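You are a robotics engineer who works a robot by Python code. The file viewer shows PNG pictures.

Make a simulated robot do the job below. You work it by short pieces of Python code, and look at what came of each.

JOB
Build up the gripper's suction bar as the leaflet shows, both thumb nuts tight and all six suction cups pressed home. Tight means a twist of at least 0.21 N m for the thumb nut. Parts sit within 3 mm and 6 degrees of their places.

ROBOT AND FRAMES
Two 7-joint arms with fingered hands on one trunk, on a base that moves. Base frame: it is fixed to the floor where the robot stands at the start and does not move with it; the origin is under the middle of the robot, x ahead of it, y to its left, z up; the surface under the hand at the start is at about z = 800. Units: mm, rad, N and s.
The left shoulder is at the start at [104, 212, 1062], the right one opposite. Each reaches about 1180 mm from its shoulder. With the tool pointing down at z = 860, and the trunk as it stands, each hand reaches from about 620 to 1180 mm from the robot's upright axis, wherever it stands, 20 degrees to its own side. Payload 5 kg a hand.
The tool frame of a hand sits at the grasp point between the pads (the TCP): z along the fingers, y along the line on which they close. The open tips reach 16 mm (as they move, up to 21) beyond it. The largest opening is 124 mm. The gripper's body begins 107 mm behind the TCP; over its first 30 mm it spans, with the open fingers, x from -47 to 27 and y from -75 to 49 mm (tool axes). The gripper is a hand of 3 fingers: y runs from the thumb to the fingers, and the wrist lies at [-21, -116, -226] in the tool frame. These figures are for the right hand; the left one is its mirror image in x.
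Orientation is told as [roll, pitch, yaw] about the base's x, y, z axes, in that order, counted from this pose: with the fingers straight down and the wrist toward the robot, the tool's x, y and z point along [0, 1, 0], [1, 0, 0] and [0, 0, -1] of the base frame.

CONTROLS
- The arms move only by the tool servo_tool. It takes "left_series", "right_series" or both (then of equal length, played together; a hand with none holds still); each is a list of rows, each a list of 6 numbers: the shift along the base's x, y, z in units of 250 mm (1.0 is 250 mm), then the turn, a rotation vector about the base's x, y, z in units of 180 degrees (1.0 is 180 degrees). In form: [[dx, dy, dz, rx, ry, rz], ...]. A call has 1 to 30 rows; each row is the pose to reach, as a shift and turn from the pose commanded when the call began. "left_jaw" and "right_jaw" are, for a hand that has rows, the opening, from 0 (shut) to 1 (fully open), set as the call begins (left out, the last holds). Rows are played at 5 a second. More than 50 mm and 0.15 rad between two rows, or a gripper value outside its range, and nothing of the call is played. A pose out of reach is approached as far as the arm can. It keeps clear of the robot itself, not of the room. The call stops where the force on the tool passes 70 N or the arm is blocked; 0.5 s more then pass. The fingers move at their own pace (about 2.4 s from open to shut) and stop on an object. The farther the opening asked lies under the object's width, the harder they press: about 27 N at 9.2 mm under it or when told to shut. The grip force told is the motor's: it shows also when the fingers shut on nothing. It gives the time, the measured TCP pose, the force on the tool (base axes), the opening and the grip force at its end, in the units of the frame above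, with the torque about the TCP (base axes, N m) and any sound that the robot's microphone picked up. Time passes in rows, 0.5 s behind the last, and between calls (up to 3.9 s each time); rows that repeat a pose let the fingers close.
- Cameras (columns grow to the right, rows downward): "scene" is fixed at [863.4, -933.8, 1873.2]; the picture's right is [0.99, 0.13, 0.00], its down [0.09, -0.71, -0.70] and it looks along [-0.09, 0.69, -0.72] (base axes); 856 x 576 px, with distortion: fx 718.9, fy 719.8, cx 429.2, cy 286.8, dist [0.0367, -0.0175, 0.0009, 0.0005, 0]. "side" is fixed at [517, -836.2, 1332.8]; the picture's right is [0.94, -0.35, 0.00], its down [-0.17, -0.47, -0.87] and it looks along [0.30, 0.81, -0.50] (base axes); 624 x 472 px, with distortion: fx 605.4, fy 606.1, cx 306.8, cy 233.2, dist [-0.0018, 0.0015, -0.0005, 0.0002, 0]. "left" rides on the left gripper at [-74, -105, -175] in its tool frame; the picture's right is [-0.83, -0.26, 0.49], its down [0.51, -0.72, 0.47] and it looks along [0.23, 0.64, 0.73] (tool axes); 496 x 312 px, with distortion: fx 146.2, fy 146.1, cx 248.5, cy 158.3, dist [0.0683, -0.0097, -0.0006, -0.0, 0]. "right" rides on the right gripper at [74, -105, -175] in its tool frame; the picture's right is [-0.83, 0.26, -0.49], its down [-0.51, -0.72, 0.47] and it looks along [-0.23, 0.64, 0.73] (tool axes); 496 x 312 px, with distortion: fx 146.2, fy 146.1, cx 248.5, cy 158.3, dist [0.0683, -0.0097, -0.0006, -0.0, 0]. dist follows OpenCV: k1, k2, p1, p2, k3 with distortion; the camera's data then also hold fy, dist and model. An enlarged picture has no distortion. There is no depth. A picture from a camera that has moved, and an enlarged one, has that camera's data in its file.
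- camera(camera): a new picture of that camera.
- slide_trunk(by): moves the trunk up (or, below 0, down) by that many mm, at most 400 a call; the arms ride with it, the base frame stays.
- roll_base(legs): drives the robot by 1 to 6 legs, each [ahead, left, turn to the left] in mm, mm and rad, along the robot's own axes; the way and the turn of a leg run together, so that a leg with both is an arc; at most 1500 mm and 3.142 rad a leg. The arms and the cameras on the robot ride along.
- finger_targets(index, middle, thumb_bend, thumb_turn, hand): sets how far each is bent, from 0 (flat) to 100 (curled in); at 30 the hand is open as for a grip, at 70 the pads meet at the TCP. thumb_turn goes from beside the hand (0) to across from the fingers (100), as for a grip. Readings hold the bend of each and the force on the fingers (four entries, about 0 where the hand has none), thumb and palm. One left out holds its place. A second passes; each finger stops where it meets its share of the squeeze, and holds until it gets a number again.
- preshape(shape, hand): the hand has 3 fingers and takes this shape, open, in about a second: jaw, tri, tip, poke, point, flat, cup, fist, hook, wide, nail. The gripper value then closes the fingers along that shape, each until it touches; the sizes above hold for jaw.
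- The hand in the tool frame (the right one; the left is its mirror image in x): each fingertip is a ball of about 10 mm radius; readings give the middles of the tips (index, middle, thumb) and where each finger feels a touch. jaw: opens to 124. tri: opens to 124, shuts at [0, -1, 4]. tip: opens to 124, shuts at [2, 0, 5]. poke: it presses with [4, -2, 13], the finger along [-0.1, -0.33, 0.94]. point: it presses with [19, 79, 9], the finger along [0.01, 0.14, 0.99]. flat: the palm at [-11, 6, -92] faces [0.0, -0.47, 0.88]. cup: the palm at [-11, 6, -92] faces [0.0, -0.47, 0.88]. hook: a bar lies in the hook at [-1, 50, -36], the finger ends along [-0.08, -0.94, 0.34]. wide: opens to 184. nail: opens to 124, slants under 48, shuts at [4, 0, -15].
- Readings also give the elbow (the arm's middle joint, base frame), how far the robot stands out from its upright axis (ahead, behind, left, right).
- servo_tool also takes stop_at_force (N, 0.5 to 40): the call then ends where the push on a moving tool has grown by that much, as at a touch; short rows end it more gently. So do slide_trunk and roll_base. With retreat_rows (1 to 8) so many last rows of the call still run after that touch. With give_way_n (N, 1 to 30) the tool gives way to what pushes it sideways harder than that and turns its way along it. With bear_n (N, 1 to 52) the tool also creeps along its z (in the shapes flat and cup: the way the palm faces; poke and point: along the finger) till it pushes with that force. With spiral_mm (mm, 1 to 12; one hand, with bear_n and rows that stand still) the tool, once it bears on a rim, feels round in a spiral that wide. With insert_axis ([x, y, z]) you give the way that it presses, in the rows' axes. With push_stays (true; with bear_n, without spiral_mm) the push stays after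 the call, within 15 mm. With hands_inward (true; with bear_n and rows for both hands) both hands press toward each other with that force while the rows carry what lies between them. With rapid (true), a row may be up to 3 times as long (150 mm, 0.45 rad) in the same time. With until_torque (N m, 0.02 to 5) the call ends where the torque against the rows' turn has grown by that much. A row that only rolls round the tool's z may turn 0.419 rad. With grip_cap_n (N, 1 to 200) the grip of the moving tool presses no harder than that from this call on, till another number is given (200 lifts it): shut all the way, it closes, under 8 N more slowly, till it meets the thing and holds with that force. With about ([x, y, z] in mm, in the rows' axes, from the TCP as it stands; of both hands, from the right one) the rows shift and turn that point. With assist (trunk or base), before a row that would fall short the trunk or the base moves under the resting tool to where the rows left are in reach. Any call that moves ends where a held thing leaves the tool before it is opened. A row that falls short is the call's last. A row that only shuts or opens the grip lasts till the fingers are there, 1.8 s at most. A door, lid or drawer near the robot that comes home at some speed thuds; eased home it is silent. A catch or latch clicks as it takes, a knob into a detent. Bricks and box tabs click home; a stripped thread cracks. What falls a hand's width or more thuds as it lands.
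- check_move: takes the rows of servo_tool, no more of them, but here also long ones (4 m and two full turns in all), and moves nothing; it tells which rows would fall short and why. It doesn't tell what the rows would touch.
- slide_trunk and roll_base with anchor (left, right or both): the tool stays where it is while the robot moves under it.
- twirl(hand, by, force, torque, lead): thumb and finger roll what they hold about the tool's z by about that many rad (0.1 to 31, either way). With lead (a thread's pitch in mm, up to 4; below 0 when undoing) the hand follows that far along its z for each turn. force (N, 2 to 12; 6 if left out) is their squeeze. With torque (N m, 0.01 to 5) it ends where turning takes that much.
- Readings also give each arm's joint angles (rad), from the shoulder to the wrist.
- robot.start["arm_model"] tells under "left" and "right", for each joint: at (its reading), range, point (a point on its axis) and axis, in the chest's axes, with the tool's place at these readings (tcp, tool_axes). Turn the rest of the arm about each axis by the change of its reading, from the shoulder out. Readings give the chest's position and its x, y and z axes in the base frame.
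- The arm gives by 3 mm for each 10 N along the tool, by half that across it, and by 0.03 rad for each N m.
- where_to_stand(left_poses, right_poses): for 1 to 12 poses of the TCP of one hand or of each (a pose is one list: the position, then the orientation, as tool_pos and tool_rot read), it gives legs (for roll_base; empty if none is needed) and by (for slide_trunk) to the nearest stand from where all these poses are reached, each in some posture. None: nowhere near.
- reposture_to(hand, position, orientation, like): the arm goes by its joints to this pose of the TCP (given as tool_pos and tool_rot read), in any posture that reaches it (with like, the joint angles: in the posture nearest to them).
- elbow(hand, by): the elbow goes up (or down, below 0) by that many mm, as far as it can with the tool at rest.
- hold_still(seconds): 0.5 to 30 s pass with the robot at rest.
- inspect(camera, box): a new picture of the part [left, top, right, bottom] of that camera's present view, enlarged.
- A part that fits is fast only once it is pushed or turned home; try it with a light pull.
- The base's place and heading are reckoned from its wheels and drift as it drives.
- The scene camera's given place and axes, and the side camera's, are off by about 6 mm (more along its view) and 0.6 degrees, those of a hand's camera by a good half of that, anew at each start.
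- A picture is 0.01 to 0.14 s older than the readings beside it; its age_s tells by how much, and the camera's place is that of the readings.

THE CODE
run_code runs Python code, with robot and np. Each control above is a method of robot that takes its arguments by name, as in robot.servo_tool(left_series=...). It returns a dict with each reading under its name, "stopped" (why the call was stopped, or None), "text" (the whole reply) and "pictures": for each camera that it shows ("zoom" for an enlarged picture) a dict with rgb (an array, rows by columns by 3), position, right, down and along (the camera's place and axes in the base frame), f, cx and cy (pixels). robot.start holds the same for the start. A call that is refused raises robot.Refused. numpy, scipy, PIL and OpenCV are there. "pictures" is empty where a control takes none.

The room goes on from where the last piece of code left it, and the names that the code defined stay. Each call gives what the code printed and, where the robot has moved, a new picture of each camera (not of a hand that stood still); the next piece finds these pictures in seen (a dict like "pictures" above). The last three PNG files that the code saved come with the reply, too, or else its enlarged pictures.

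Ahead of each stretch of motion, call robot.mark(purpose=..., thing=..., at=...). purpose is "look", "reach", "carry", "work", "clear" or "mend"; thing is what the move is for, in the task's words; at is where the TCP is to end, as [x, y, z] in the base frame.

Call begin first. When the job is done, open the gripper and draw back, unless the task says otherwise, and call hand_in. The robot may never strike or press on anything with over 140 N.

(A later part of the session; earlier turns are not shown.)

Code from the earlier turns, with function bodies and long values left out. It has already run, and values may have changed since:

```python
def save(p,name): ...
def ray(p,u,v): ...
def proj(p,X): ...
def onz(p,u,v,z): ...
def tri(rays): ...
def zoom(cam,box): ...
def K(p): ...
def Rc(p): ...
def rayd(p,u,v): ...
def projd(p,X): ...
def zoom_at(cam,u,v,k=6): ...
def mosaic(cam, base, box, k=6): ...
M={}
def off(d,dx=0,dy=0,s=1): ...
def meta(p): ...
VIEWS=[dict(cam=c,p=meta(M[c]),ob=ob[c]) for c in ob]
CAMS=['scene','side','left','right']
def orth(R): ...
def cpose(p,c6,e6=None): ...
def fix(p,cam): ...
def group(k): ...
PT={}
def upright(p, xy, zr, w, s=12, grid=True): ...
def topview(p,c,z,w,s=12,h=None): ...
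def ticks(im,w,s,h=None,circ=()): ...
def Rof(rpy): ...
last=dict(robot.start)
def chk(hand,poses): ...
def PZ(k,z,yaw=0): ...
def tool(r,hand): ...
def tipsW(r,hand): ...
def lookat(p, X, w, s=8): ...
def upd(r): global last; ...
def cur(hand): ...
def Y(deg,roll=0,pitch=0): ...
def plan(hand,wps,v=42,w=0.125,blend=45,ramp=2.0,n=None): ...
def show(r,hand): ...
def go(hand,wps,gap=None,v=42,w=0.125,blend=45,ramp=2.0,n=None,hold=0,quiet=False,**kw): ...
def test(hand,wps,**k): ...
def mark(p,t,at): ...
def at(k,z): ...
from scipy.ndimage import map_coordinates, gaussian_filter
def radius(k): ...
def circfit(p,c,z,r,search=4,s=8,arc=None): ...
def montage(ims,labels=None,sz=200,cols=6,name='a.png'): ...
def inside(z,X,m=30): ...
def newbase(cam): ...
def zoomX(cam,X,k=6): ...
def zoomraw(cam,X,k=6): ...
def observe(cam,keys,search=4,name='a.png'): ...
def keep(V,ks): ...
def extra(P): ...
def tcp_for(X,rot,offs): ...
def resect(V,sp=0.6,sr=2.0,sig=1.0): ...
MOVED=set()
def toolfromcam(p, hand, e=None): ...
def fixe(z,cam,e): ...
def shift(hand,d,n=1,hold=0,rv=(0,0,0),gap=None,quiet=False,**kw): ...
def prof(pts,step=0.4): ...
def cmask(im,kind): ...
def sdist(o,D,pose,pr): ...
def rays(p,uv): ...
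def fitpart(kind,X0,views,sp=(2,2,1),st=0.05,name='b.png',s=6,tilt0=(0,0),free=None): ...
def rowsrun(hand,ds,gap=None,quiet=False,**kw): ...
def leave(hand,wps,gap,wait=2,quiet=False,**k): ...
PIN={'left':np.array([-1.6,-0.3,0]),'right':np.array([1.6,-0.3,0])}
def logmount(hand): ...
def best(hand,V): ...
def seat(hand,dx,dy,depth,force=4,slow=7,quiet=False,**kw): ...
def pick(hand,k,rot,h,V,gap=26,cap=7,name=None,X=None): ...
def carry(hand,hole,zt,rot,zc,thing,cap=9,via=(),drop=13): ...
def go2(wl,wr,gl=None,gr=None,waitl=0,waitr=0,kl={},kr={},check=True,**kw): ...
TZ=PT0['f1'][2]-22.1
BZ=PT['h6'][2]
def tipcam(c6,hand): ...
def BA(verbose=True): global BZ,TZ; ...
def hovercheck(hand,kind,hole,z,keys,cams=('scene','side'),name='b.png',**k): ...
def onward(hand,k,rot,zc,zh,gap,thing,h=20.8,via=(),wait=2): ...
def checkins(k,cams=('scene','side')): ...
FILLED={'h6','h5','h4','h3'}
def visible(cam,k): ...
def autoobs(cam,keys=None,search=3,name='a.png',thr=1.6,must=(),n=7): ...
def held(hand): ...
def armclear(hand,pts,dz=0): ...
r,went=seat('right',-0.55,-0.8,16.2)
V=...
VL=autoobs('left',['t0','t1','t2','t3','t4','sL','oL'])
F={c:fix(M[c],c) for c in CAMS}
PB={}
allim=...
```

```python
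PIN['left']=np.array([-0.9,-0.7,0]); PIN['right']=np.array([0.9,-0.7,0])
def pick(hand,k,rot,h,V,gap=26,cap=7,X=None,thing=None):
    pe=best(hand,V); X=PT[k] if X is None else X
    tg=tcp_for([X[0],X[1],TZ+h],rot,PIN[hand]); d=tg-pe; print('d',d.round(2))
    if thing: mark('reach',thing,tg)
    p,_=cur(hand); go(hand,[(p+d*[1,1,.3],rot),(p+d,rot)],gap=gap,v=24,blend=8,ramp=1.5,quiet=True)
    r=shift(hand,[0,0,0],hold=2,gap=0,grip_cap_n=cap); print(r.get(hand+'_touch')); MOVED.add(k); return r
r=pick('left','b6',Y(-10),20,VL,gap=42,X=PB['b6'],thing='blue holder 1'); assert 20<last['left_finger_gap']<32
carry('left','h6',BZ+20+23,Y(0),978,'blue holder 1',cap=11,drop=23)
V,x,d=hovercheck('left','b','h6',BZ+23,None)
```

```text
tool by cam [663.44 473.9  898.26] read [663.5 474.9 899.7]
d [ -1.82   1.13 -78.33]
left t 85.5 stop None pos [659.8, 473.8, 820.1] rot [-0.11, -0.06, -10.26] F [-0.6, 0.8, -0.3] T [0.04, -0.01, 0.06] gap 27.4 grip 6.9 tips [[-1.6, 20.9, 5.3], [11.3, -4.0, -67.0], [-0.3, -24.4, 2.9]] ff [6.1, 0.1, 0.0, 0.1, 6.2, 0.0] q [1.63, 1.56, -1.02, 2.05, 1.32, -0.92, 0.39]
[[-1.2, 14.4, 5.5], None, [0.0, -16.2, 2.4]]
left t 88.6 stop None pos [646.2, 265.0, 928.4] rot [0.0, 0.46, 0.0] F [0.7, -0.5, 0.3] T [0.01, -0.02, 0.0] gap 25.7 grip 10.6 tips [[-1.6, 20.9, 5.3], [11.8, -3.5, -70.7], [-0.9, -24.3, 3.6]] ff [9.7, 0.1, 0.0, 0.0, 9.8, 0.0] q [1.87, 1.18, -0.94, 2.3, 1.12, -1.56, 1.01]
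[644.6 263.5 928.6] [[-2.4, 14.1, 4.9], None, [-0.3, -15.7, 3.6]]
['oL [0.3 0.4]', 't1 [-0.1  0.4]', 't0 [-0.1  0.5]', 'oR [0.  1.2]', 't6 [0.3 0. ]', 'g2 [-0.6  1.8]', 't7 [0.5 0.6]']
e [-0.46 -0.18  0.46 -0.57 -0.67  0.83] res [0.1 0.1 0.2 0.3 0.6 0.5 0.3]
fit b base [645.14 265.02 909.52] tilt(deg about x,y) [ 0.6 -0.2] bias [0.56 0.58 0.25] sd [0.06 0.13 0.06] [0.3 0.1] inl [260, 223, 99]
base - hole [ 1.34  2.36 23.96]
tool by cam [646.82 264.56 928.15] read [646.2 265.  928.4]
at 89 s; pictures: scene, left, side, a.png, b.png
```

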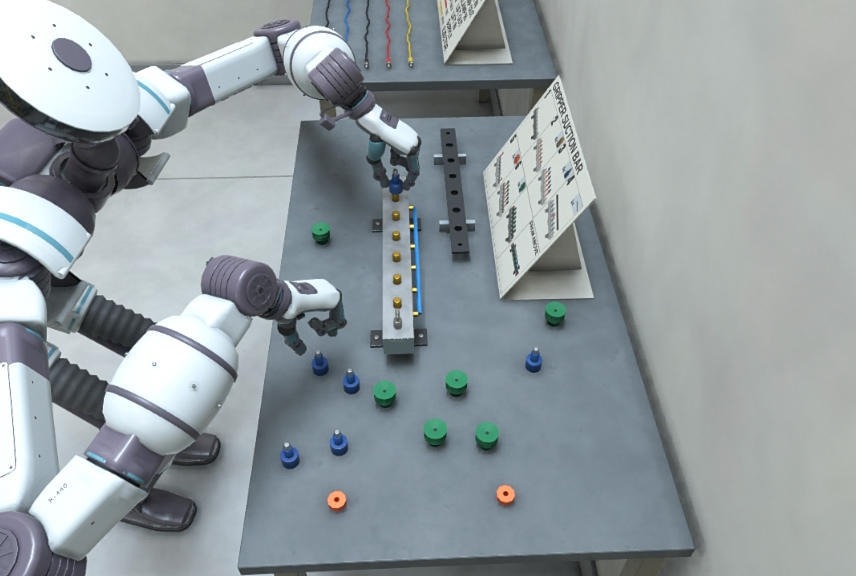

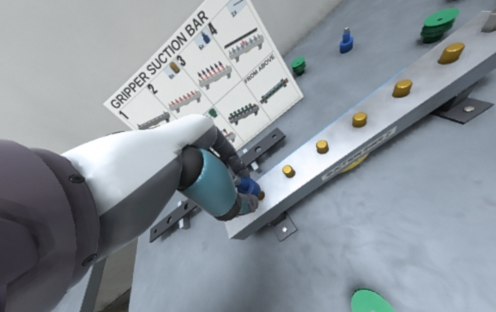

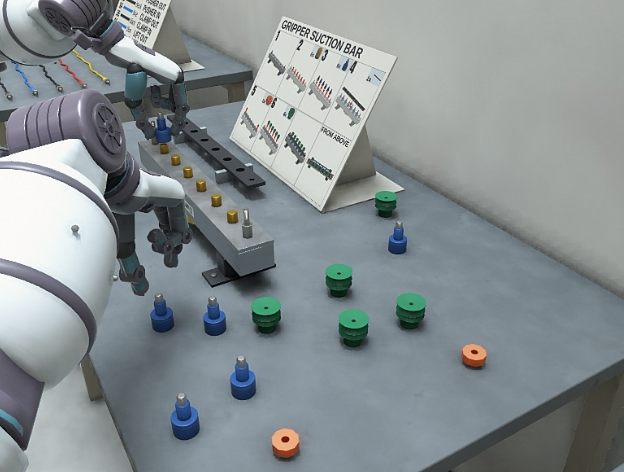

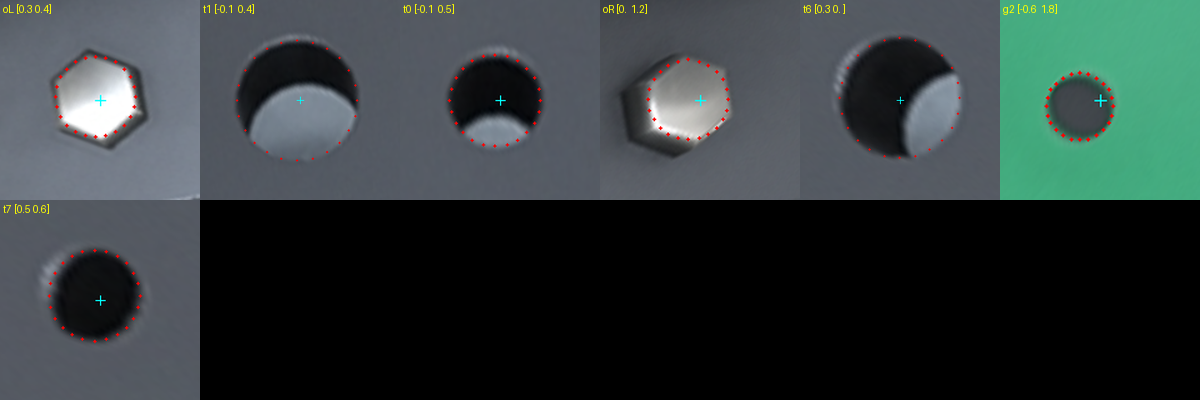

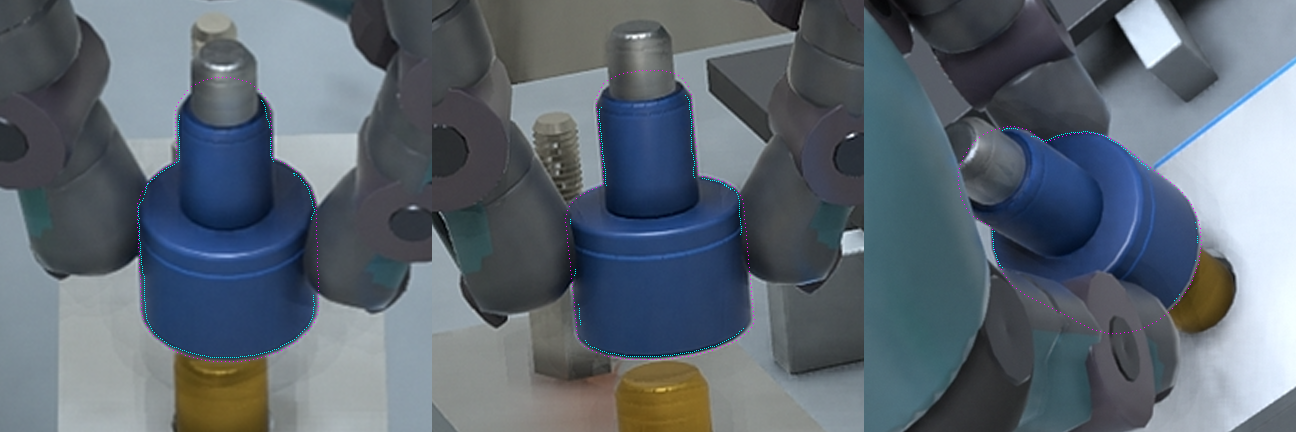

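```python
def cmask(im,kind):
    f=gaussian_filter(im.astype(float),(.7,.7,0)); R_,G_,B_=f[...,0],f[...,1],f[...,2]; I=f.sum(2)/3+25
    if kind=='f': return ((R_+G_)/2-B_)/I>0.22
    if kind=='b': return ((B_-(R_+G_)/2)/I>0.24)&((B_-G_)/I>0.16)
    if kind=='g': return (G_-np.maximum(R_,B_*0.95))/I>0.11
    if kind=='n': return (R_-B_)/I>0.2
c=at('h6',930); x,_=fitpart('b',x[:3],[zoomX('scene',c),zoomX('side',c),fixe(zoomraw('left',c),'left',V['e'])],name=None); d=x[:3]-at('h6',BZ); print(d)
VIEWS.append(V)
r,went=seat('left',-d[0]-0.1,-d[1],d[2]+1.0,slow=4)
newbase('left'); c=at('h6',905)
x,_=fitpart('b',at('h6',BZ+max(0,d[2]-went)),[zoomX('scene',c),zoomX('side',c)],s=5); print((x[:3]-at('h6',BZ)).round(2))
```

```text
fit b base [645.16 265.15 909.6 ] tilt(deg about x,y) [ 0.9 -0.2] bias [0.37 0.44 0.27] sd [0.05 0.09 0.06] [0.2 0.1] inl [267, 270, 175]
[ 1.36671799  2.48523627 24.04833646]
left t 90.6 stop None pos [644.6, 262.7, 905.6] rot [0.06, -0.11, 0.06] F [-0.7, 0.4, 1.4] T [0.0, 0.02, 0.0] gap 25.5 grip 11.5 tips [[-1.6, 20.9, 5.3], [11.8, -3.5, -70.7], [-0.9, -24.3, 3.6]] ff [10.4, 0.0, 0.0, 0.1, 10.1, 0.0] q [1.83, 1.18, -0.95, 2.32, 1.07, -1.53, 1.03]
went 22.8 of 25.0 [[-1.8, 14.2, 4.8], None, [-0.3, -15.9, 3.0]]
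fit b base [643.91 263.53 885.39] tilt(deg about x,y) [ 0.7 -0. ] bias [0.37 0.46] sd [0.09 0.22 0.11] [0.5 0.2] inl [184, 190]
[ 0.12  0.86 -0.16]
at 91 s; pictures: scene, left, side, b.png
```

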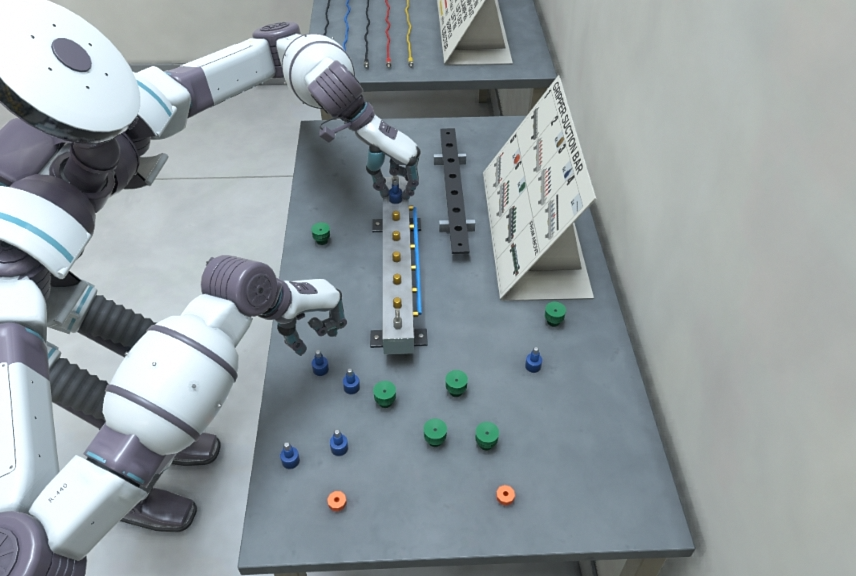

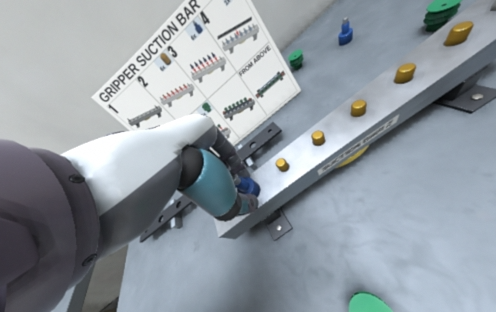

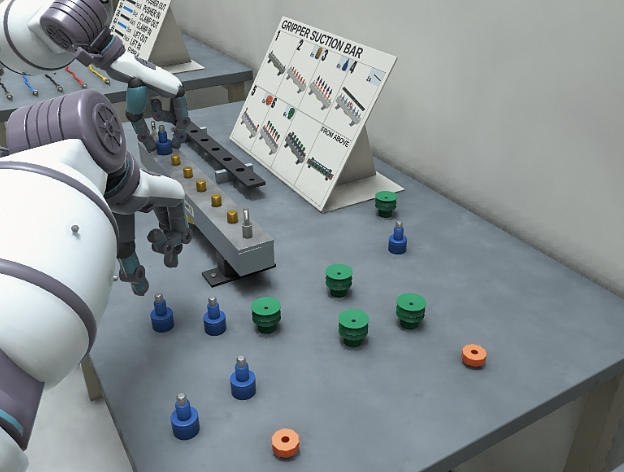

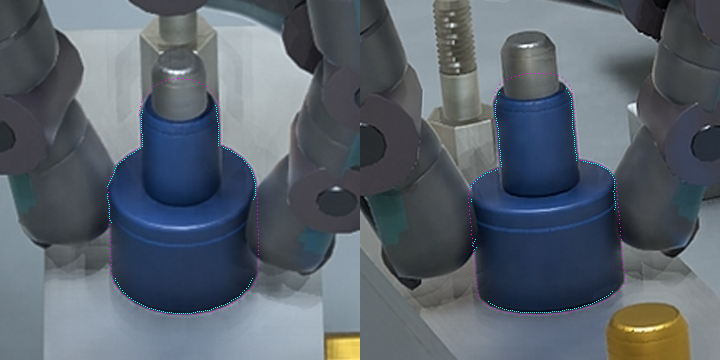

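```python
p,_=cur('left'); mark('clear','blue holder 1',[730,490,990])
leave('left',[([p[0],p[1],990],None),([730,490,990],Y(9.5))],gap=56)
VR=autoobs('right',name=None or 'a.png',n=5)
r=pick('right','b1',Y(45),20,VR,gap=42,X=PB['b1'],thing='blue holder 2'); assert 20<last['right_finger_gap']<32
carry('right','h5',BZ+20+23,Y(22),965,'blue holder 2',cap=11,drop=23)
V,x,d=hovercheck('right','b','h5',BZ+23,None,s=5)
```

```text
left t 94.8 stop None pos [728.8, 488.6, 990.5] rot [-0.11, 0.06, 9.74] F [-0.4, 0.2, -1.0] T [0.01, -0.05, -0.01] gap 55.2 grip 0.1 tips [[0.3, 37.5, 5.4], [12.9, -5.7, -57.1], [0.0, -39.5, 3.3]] ff [0.1, 0.0, 0.0, 0.0, 0.0, 0.0] q [1.87, 1.32, -0.84, 1.89, 1.21, -1.46, 0.65]
['oR [-0.5 -0.3]', 'g3 [-0.8 -0.1]', 'g6 [ 0.2 -0.7]', 'oL [-0.  -0.9]', 't0 [-0.5 -1.2]']
e [-0.04 -0.04  0.26 -0.87  0.01  0.61] res [0.4 0.  0.2 0.  0.2]
tool by cam [ 566.63 -146.02  892.14] read [ 566.8 -145.8  891.4]
d [ -1.41   1.18 -71.55]
right t 98.1 stop None pos [564.6, -144.1, 819.5] rot [-0.34, 0.06, 45.09] F [0.1, 0.3, 0.0] T [0.01, -0.03, 0.01] gap 28.6 grip 7.3 tips [[1.9, 21.7, 5.5], [-11.8, -5.0, -65.4], [-0.2, -23.3, 2.7]] ff [5.0, 0.1, 0.0, 0.0, 4.8, 0.0] q [1.7, 1.15, -1.05, 2.41, -1.95, 1.16, -2.7]
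[[1.7, 15.0, 2.8], None, [-0.1, -14.6, 1.7]]
right t 102.0 stop None pos [653.5, 199.1, 928.5] rot [0.23, -0.4, 22.29] F [0.4, -0.4, -0.9] T [-0.01, 0.03, 0.0] gap 26.9 grip 11.0 tips [[1.8, 20.9, 5.4], [-12.4, -3.1, -70.9], [1.5, -22.1, 3.1]] ff [9.6, 0.1, 0.0, 0.0, 9.3, 0.1] q [2.12, 0.24, -1.28, 1.96, -2.19, 1.64, -1.94]
[654.9 200.9 928.6] [[1.9, 14.5, 3.6], None, [1.3, -14.0, 0.9]]
['sL [-0.1  0.1]', 'oL [-0.3  0. ]', 't1 [-0.4  0. ]', 't2 [-0.3  0.1]', 't3 [-0.2  0.1]', 't4 [-0.  -0.1]', 't5 [0.2 0.2]']
e [ 0.1  -0.02 -0.05 -0.36 -0.35  0.7 ] res [0.2 0.4 0.2 0.4 0.2 0.3 0.5]
fit b base [653.13 200.59 911.45] tilt(deg about x,y) [-0.4  1.6] bias [ 0.28 -0.    0.27] sd [0.1  0.1  0.09] [0.3 0.4] inl [158, 0, 152]
base - hole [-1.07 -0.98 25.89]
tool by cam [653.7  199.07 928.99] read [653.5 199.1 928.5]
at 102 s; pictures: scene, right, left, side, a.png, b.png
```

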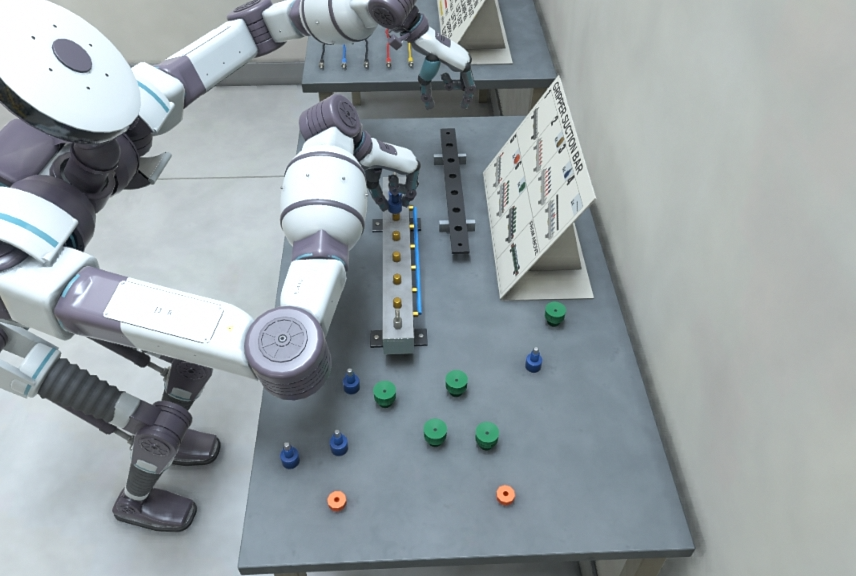

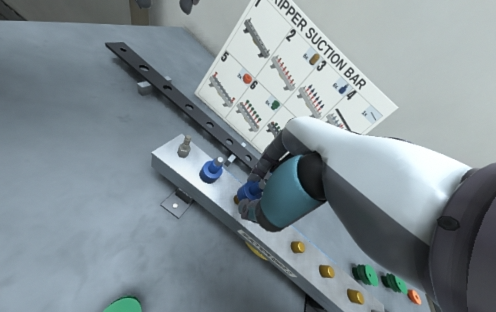

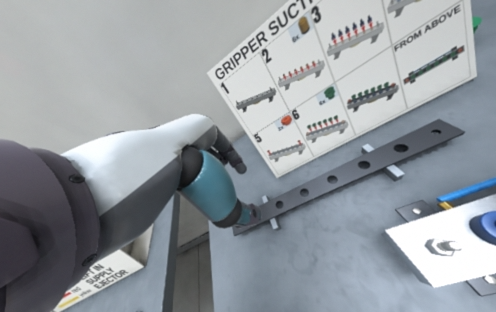

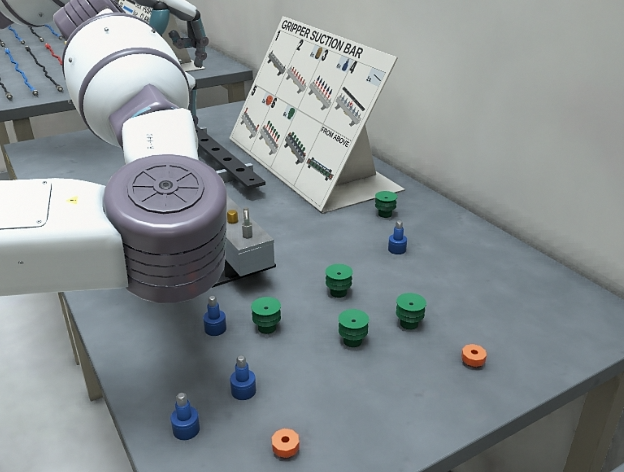

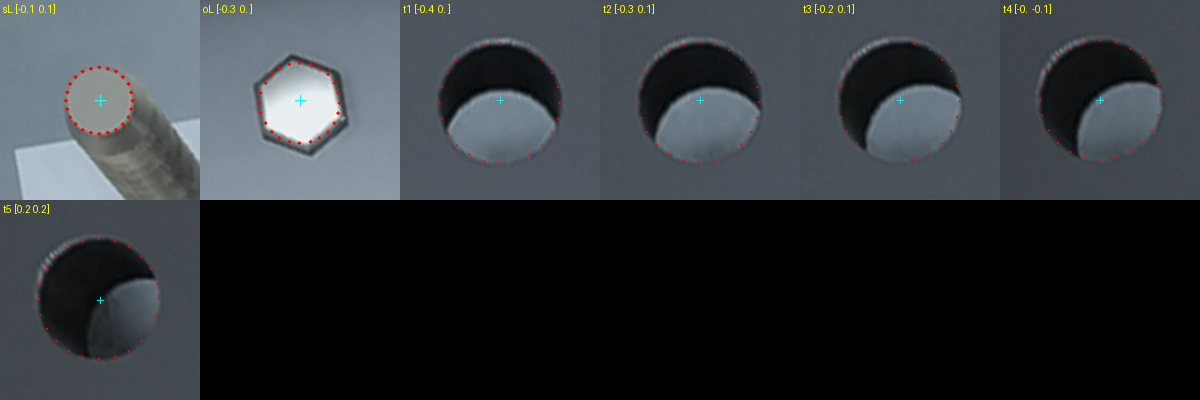

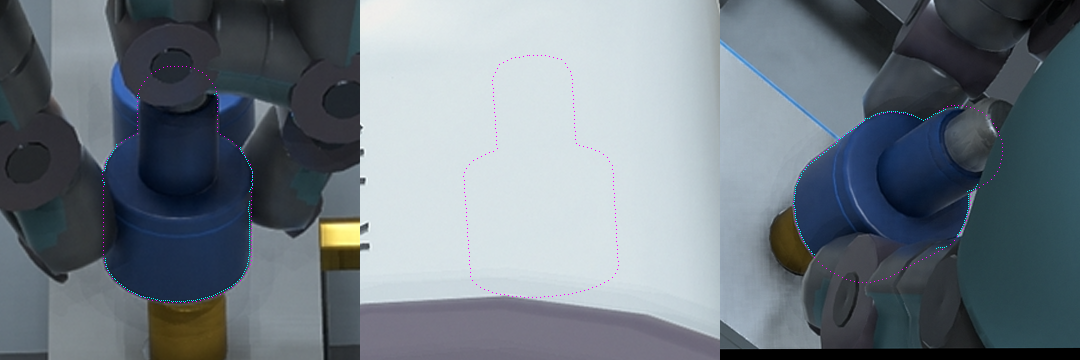

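```python
VIEWS.append(V)
def checkhold(k,cams=('scene','side'),name='b.png'):
    x,ims=fitpart('b',at(k,BZ+.3),[zoomX(c,at(k,910)) for c in cams],sp=(1,1,1),st=0.02,s=4,name=name); print(k,'base - hole',(x[:3]-PT[k]).round(2)); return x
r,went=seat('right',-d[0],-d[1],d[2]+0.7,slow=4); print(last['right_elbow'])
if went>d[2]-3.5:
    onward('right','b2',Y(22),975,890,44,'blue holder 3',h=20)
    VR=autoobs('right',n=5); checkhold('h5')
```

```text
right t 104.4 stop None pos [657.4, 199.6, 902.9] rot [0.29, -0.57, 22.29] F [-0.7, -0.3, 2.9] T [0.0, -0.03, -0.02] gap 27.2 grip 10.8 tips [[1.8, 20.9, 5.4], [-12.4, -3.1, -70.9], [1.5, -22.1, 3.1]] ff [9.4, 0.0, 0.1, 0.0, 9.4, 0.0] q [2.1, 0.24, -1.31, 1.96, -2.22, 1.62, -1.93]
went 25.6 of 26.6 [[2.6, 14.0, 4.1], None, [1.1, -13.2, 1.8]]
[572.4, -292.6, 1018.6]
right t 109.2 stop None pos [629.7, -176.6, 888.8] rot [0.11, 0.11, 21.89] F [0.2, 0.0, 0.9] T [0.02, 0.03, 0.0] gap 47.0 grip 0.0 tips [[1.3, 32.6, 4.7], [-12.7, -4.4, -57.6], [0.0, -33.2, 3.0]] ff [0.0, 0.0, 0.0, 0.0, 0.1, 0.0] q [1.86, 1.1, -1.03, 2.33, -2.0, 1.38, -2.35]
['sR [-3.5 -1.2]', 'oR [-2.3 -1.6]', 'n1 [-1.3  0.4]', 'oL [-2.4 -4.9]', 't0 [-4.7 -4.7]']
e [ 0.33  0.4   1.24 -2.46 -1.39 -2.29] res [0.1 0.6 0.3 0.4 0.2]
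fit b base [655.33 201.9  885.59] tilt(deg about x,y) [-0.5  0.3] bias [0.14 0.14] sd [0.12 0.28 0.17] [0.7 0.2] inl [157, 79]
h5 base - hole [1.13 0.32 0.03]
at 109 s; pictures: scene, right, side, a.png, b.png
```

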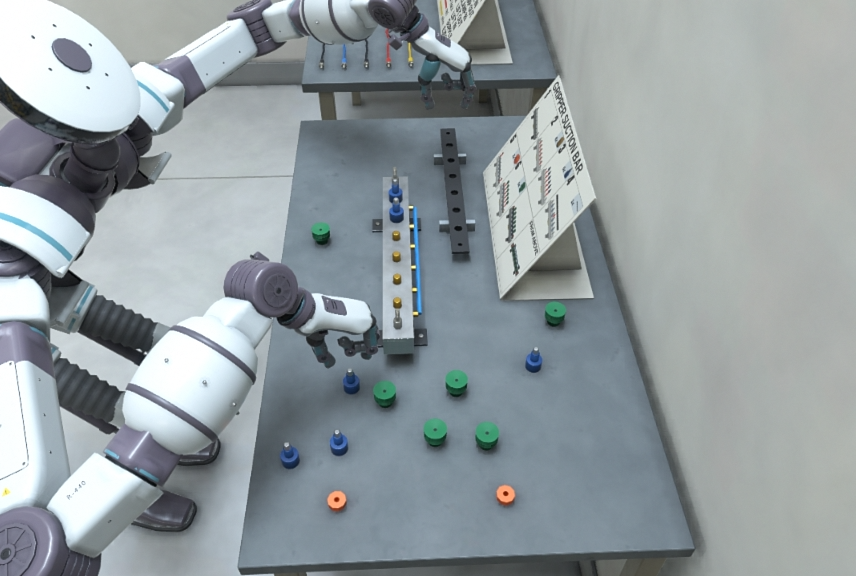

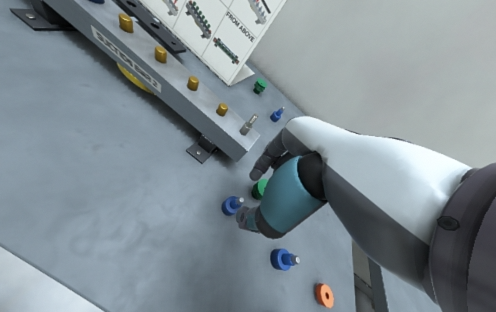

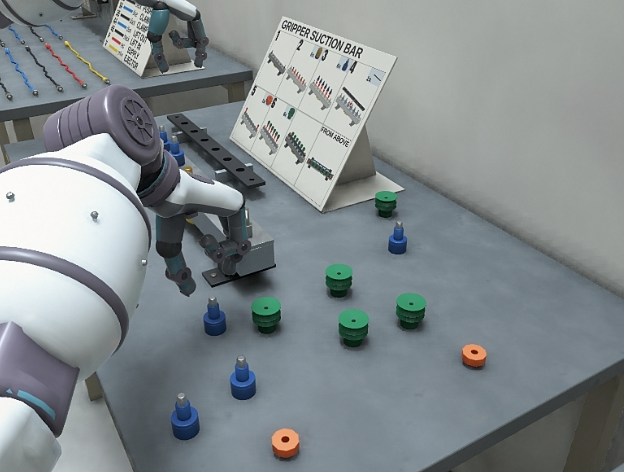

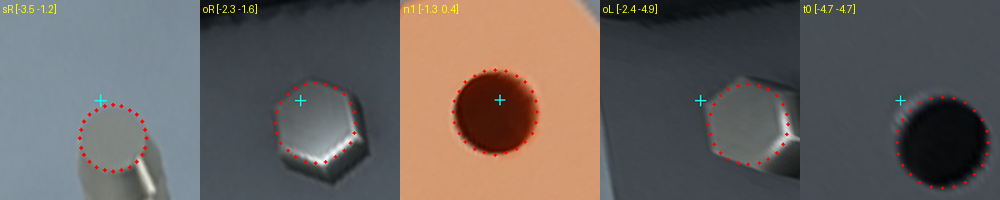

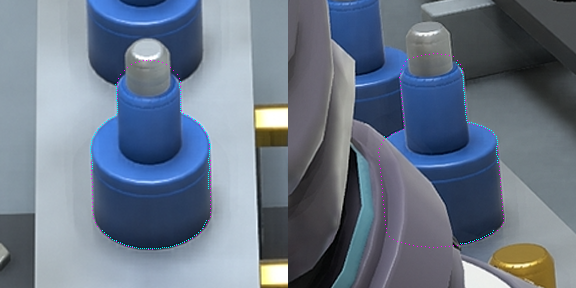

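```python
r=pick('right','b2',Y(22),20.5,VR,gap=42,X=PB['b2']); assert 20<last['right_finger_gap']<32
carry('right','h4',BZ+20+23,Y(18),965,'blue holder 3',cap=11,drop=23,via=[([630,20,965],Y(20))])
V,x,d=hovercheck('right','b','h4',BZ+24,None,s=5)
```

```text
tool by cam [ 629.19 -177.12  889.23] read [ 629.7 -176.6  888.8]
d [  1.39  -1.7  -68.23]
right t 112.6 stop None pos [629.5, -178.4, 820.7] rot [0.11, 0.11, 21.77] F [0.2, 0.2, -0.3] T [-0.03, -0.01, 0.01] gap 24.7 grip 6.9 tips [[2.2, 20.6, 5.4], [-12.2, -5.2, -69.5], [0.0, -24.3, 3.2]] ff [6.6, 0.0, 0.1, 0.0, 6.5, 0.1] q [1.78, 1.12, -1.12, 2.33, -2.13, 1.28, -2.33]
[[0.0, 13.9, 4.4], None, [0.5, -15.4, 3.0]]
right t 116.3 stop None pos [666.8, 138.2, 930.2] rot [-0.17, -0.17, 18.45] F [0.2, -0.1, -0.3] T [0.01, -0.02, -0.04] gap 24.3 grip 10.8 tips [[2.5, 20.2, 5.3], [-12.0, -3.4, -71.4], [0.8, -23.3, 2.8]] ff [10.5, 0.0, 0.0, 0.0, 10.3, 0.0] q [2.11, 0.35, -1.26, 2.01, -2.17, 1.67, -1.94]
[665.5 140.  928.6] [[0.9, 14.3, 3.8], None, [0.9, -14.9, 3.1]]
['sL [-0.8  0.5]', 'oL [-0.9 -0.1]', 'sR [-0.3 -0.9]', 't0 [-0.5  0. ]', 't1 [-0.4  0.1]', 't2 [-0.6  0.3]', 'oR [-0.6 -0.6]']
e [ 0.93 -0.05 -0.52 -0.06 -0.02 -0.59] res [0.6 0.5 0.2 0.1 0.4 0.  0.2]
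fit b base [667.15 140.06 911.01] tilt(deg about x,y) [-0.4 -3.6] bias [0.05 0.   0.24] sd [0.1  0.11 0.09] [0.3 0.4] inl [138, 0, 152]
base - hole [ 2.58 -0.39 25.45]
tool by cam [666.89 139.03 930.09] read [666.8 138.2 930.2]
at 116 s; pictures: scene, right, side, a.png, b.png
```

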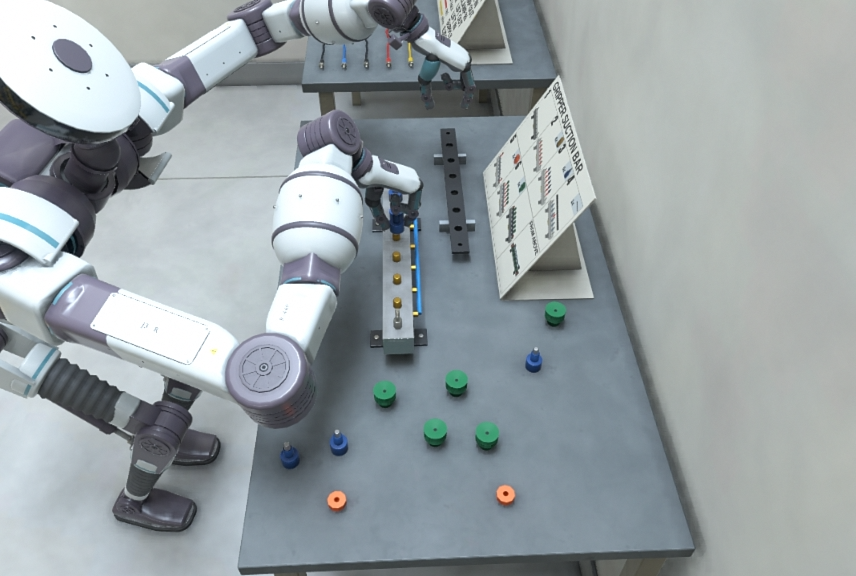

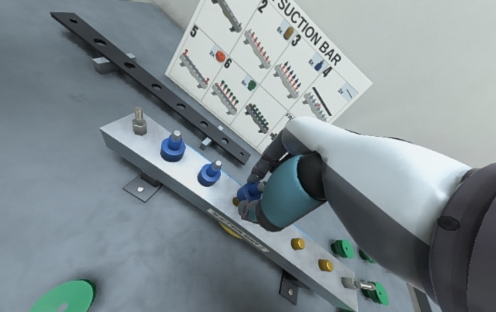

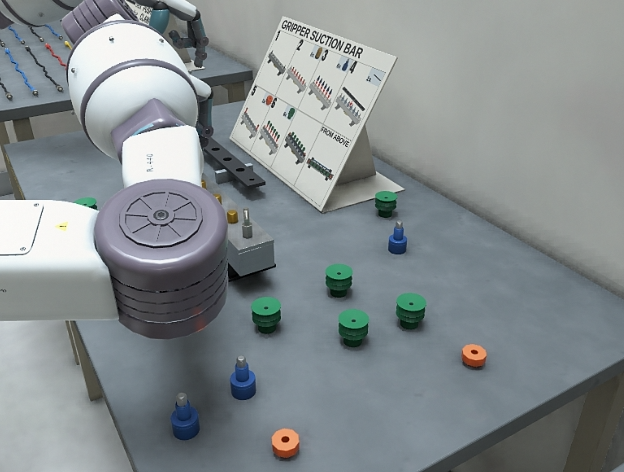

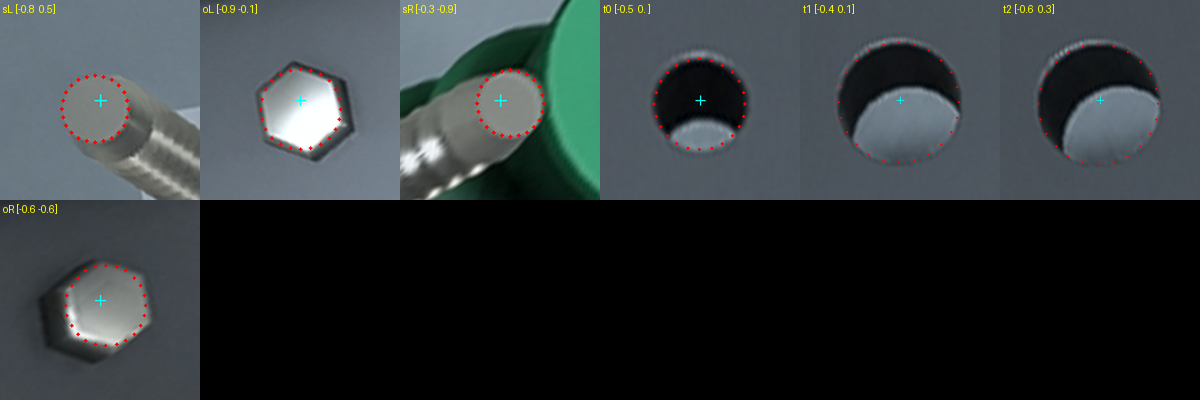

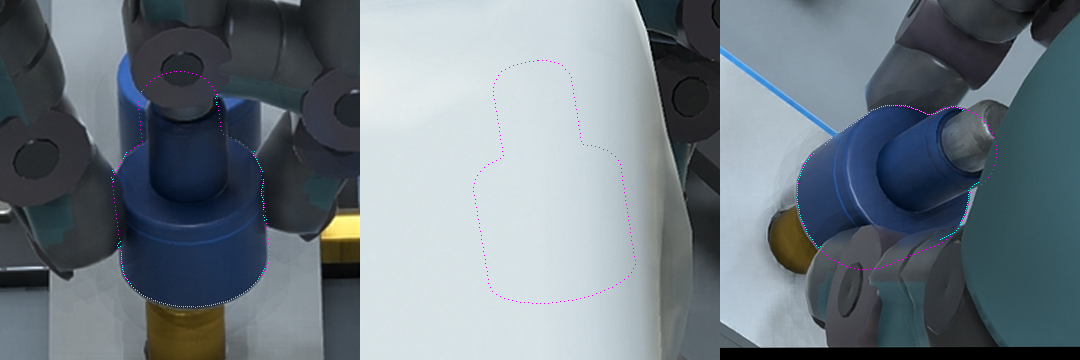

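```python
VIEWS.append(V)
def aim(x,d,h=7): return -(d[0]+h*np.tan(x[4])),-(d[1]-h*np.tan(x[3]))
print(aim(x,d))
r,went=seat('right',*aim(x,d),d[2]+0.7,slow=4)
if went>d[2]-3.5:
    onward('right','b3',Y(15),975,890,44,'blue holder 4',h=20,via=[([625,0,975],Y(17))])
    VR=autoobs('right',n=5); checkhold('h4')
```

```text
(np.float64(-2.1366953232241506), np.float64(0.342060370886334))
right t 118.4 stop None pos [665.6, 139.7, 903.9] rot [-0.17, -0.17, 17.93] F [0.6, 0.3, 3.0] T [0.0, 0.01, -0.02] gap 24.4 grip 11.3 tips [[1.9, 21.2, 5.4], [-12.0, -3.4, -71.4], [0.8, -23.3, 2.8]] ff [11.0, 0.0, 0.1, 0.0, 10.6, 0.0] q [2.09, 0.35, -1.29, 2.03, -2.21, 1.65, -1.92]
went 26.3 of 26.2 [[1.6, 14.0, 4.5], None, [2.3, -14.6, 2.8]]
right t 123.4 stop None pos [634.7, -305.9, 886.8] rot [0.17, 0.29, 15.64] F [-0.5, 0.0, 0.0] T [-0.01, 0.0, 0.08] gap 44.2 grip 0.0 tips [[0.8, 31.9, 5.5], [-12.8, -4.2, -57.4], [0.1, -32.8, 3.7]] ff [0.1, 0.1, 0.1, 0.0, 0.1, 0.0] q [1.8, 1.36, -0.99, 2.27, -1.9, 1.24, -2.49]
['sR [-0.4  0. ]', 'g1 [-0.2 -0. ]', 'oR [-0.4 -0.4]', 'g3 [-0.3  0.2]', 'g2 [-0.4 -0. ]']
e [ 0.06 -0.06  0.06 -0.08  0.02 -0.94] res [0.5 0.1 0.6 0.4 0.2]
fit b base [664.56 140.36 885.49] tilt(deg about x,y) [-0.2 -0.1] bias [0.16 0.2 ] sd [0.11 0.23 0.13] [0.7 0.2] inl [150, 104]
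h4 base - hole [-0.01 -0.09 -0.06]
at 123 s; pictures: scene, right, side, a.png, b.png
```

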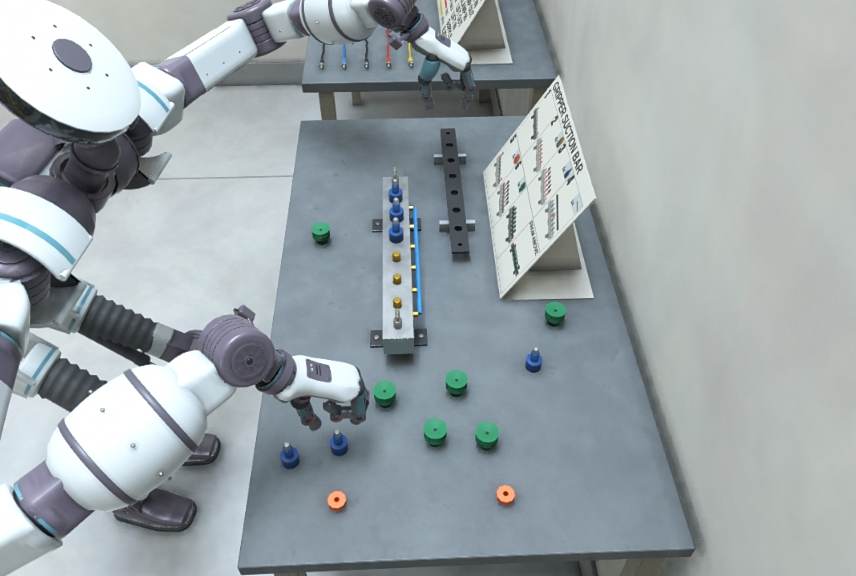

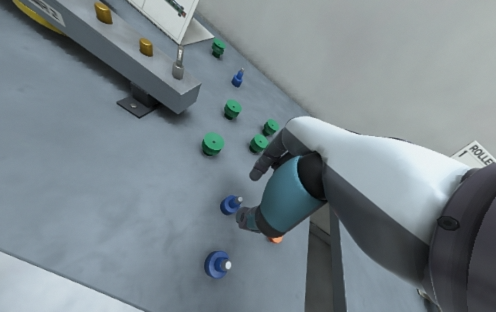

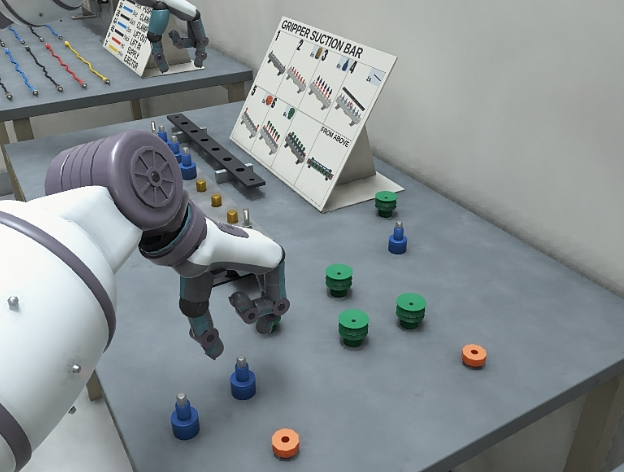

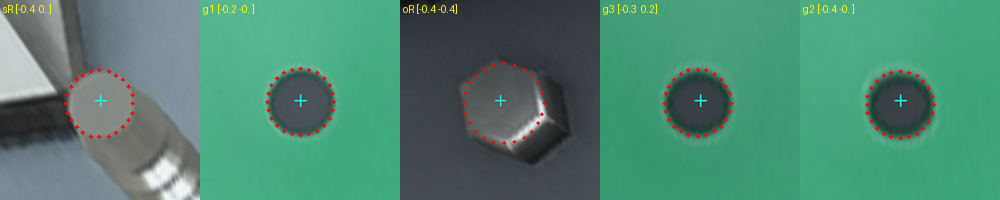

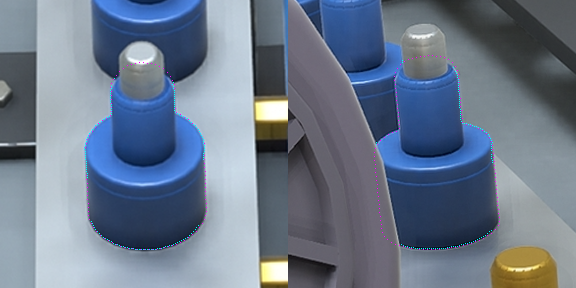

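```python
r=pick('right','b3',Y(15),20.5,VR,gap=40,X=PB['b3']); assert 20<last['right_finger_gap']<32
carry('right','h3',BZ+20+23,Y(14),968,'blue holder 4',cap=11,drop=23)
V,x,d=hovercheck('right','b','h3',BZ+24,None,s=5)
```

```text
tool by cam [ 635.22 -306.25  888.24] read [ 634.7 -305.9  886.8]
d [ 3.000e-02  6.000e-01 -6.694e+01]
right t 126.8 stop None pos [634.6, -304.8, 821.8] rot [-0.4, 0.29, 14.44] F [0.1, 0.1, 0.4] T [-0.01, 0.01, 0.02] gap 26.3 grip 6.5 tips [[2.2, 24.0, 5.4], [-13.2, -3.6, -69.2], [-0.2, -21.9, 3.9]] ff [5.9, 0.0, 0.1, 0.1, 6.2, 0.1] q [1.69, 1.36, -1.04, 2.29, -2.05, 1.15, -2.43]
[[-0.2, 16.8, 2.6], None, [-0.6, -13.4, 4.0]]
right t 130.9 stop None pos [676.0, 78.8, 928.9] rot [0.0, -0.29, 14.44] F [0.3, 0.1, 0.6] T [-0.01, 0.01, -0.01] gap 25.5 grip 11.5 tips [[1.5, 23.3, 5.4], [-13.1, -3.1, -70.0], [1.1, -21.1, 3.5]] ff [9.9, 0.0, 0.0, 0.0, 9.8, 0.0] q [2.07, 0.46, -1.21, 2.08, -2.19, 1.7, -1.94]
[674.9  78.9 928.6] [[1.2, 15.5, 3.0], None, [0.0, -12.5, 3.7]]
['sL [-1.3 -1.2]', 'sR [-0.9 -0.6]', 'oL [-1.2 -1.3]', 'oR [-0.9 -0.8]', 't0 [-1.6 -1. ]', 't1 [-1.6 -1. ]', 't2 [-1.7 -1.3]']
e [ 0.79  0.4   0.21 -1.2   0.11 -1.51] res [0.5 0.2 0.7 0.1 0.2 0.1 0.3]
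fit b base [677.65  78.89 908.49] tilt(deg about x,y) [ 1.9 -3.1] bias [-0.01  0.14  0.19] sd [0.09 0.12 0.08] [0.4 0.2] inl [131, 109, 98]
base - hole [ 2.69 -0.46 22.93]
tool by cam [675.09  77.89 929.09] read [676.   78.8 928.9]
at 131 s; pictures: scene, right, side, a.png, b.png
```

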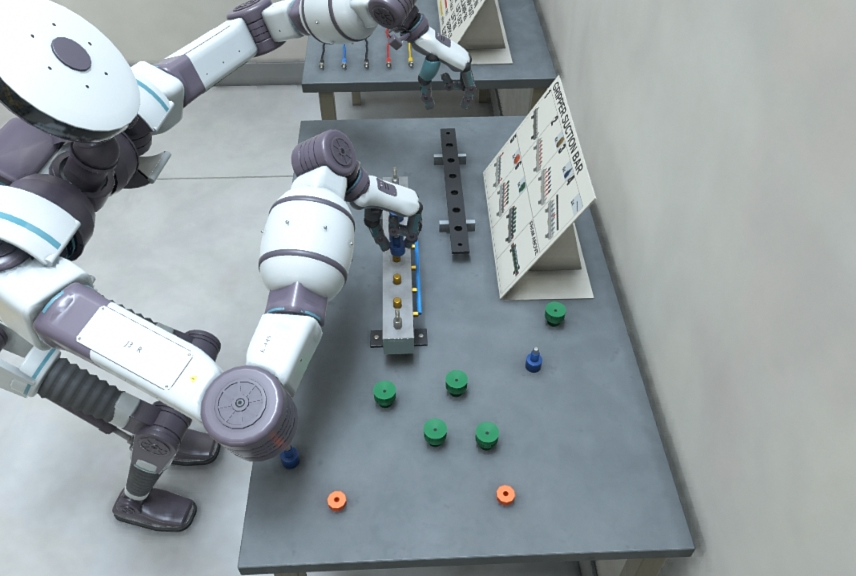

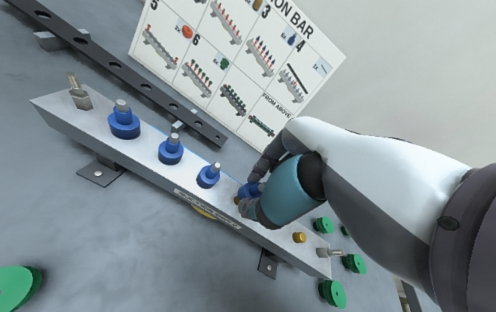

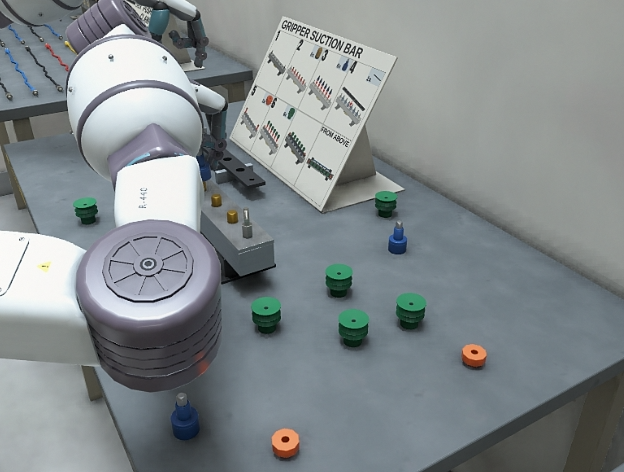

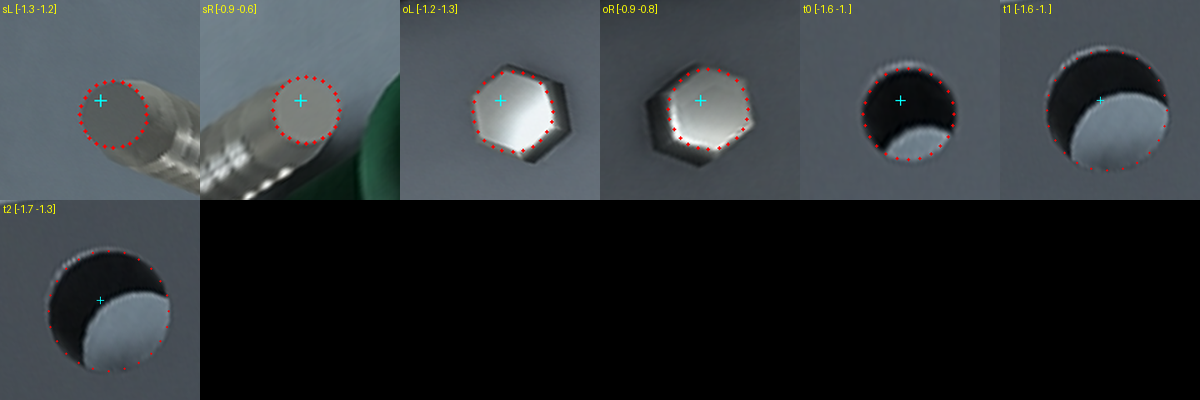

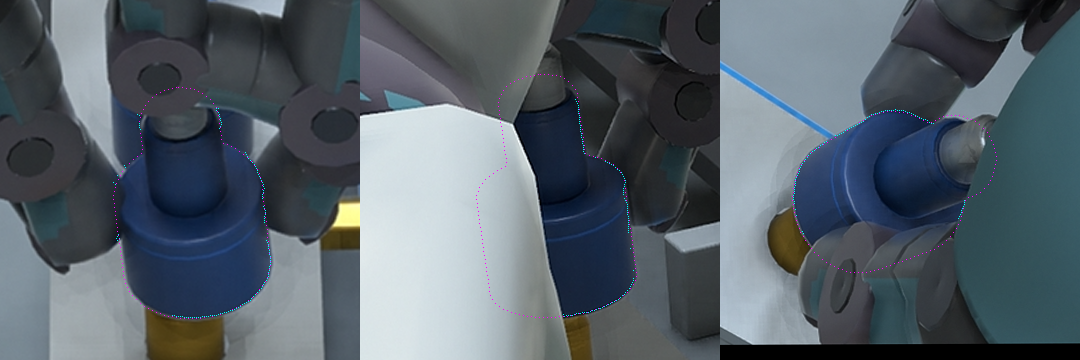

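```python
r,went=seat('right',*aim(x,d),d[2]+0.7,slow=4)
if went>d[2]-3.5:
    onward('right','b4',Y(22),975,890,44,'blue holder 5',h=20)
    VR=autoobs('right',n=5); checkhold('h3')
```

```text
right t 132.9 stop None pos [672.5, 78.9, 905.8] rot [0.11, -0.4, 14.38] F [0.2, 1.1, 2.3] T [-0.03, 0.04, -0.02] gap 25.5 grip 10.1 tips [[1.5, 23.3, 5.4], [-13.1, -3.1, -70.0], [1.1, -21.1, 3.5]] ff [10.4, 0.0, 0.0, 0.0, 9.7, 0.0] q [2.04, 0.46, -1.24, 2.09, -2.22, 1.68, -1.92]
went 23.1 of 23.6 [[0.9, 17.3, 3.3], None, [-0.4, -12.9, 3.1]]
right t 138.1 stop None pos [560.7, -340.6, 888.8] rot [0.06, 0.0, 21.54] F [0.5, -0.4, 0.0] T [0.03, -0.02, 0.01] gap 44.4 grip 0.1 tips [[0.6, 32.3, 5.2], [-13.1, -5.1, -56.4], [0.5, -32.2, 4.0]] ff [0.0, 0.0, 0.0, 0.0, 0.0, 0.0] q [1.69, 1.6, -0.92, 2.39, -1.75, 1.06, -2.66]
['g1 [-0.3  1.3]', 'sR [-3.5 -2.5]', 'oR [-0.4  1.6]', 'g3 [-0.8  1.5]', 'g2 [-0.5  1.5]']
drop sR 6.8
e [ 0.12 -0.44 -0.04  1.29 -2.1  -0.04] res [0.1 0.2 0.4 0.1]
fit b base [674.93  79.46 885.56] tilt(deg about x,y) [ 0.6 -0.5] bias [0.19 0.29] sd [0.09 0.21 0.12] [0.6 0.2] inl [165, 145]
h3 base - hole [-0.02  0.1   0.01]
at 138 s; pictures: scene, right, side, a.png, b.png
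```

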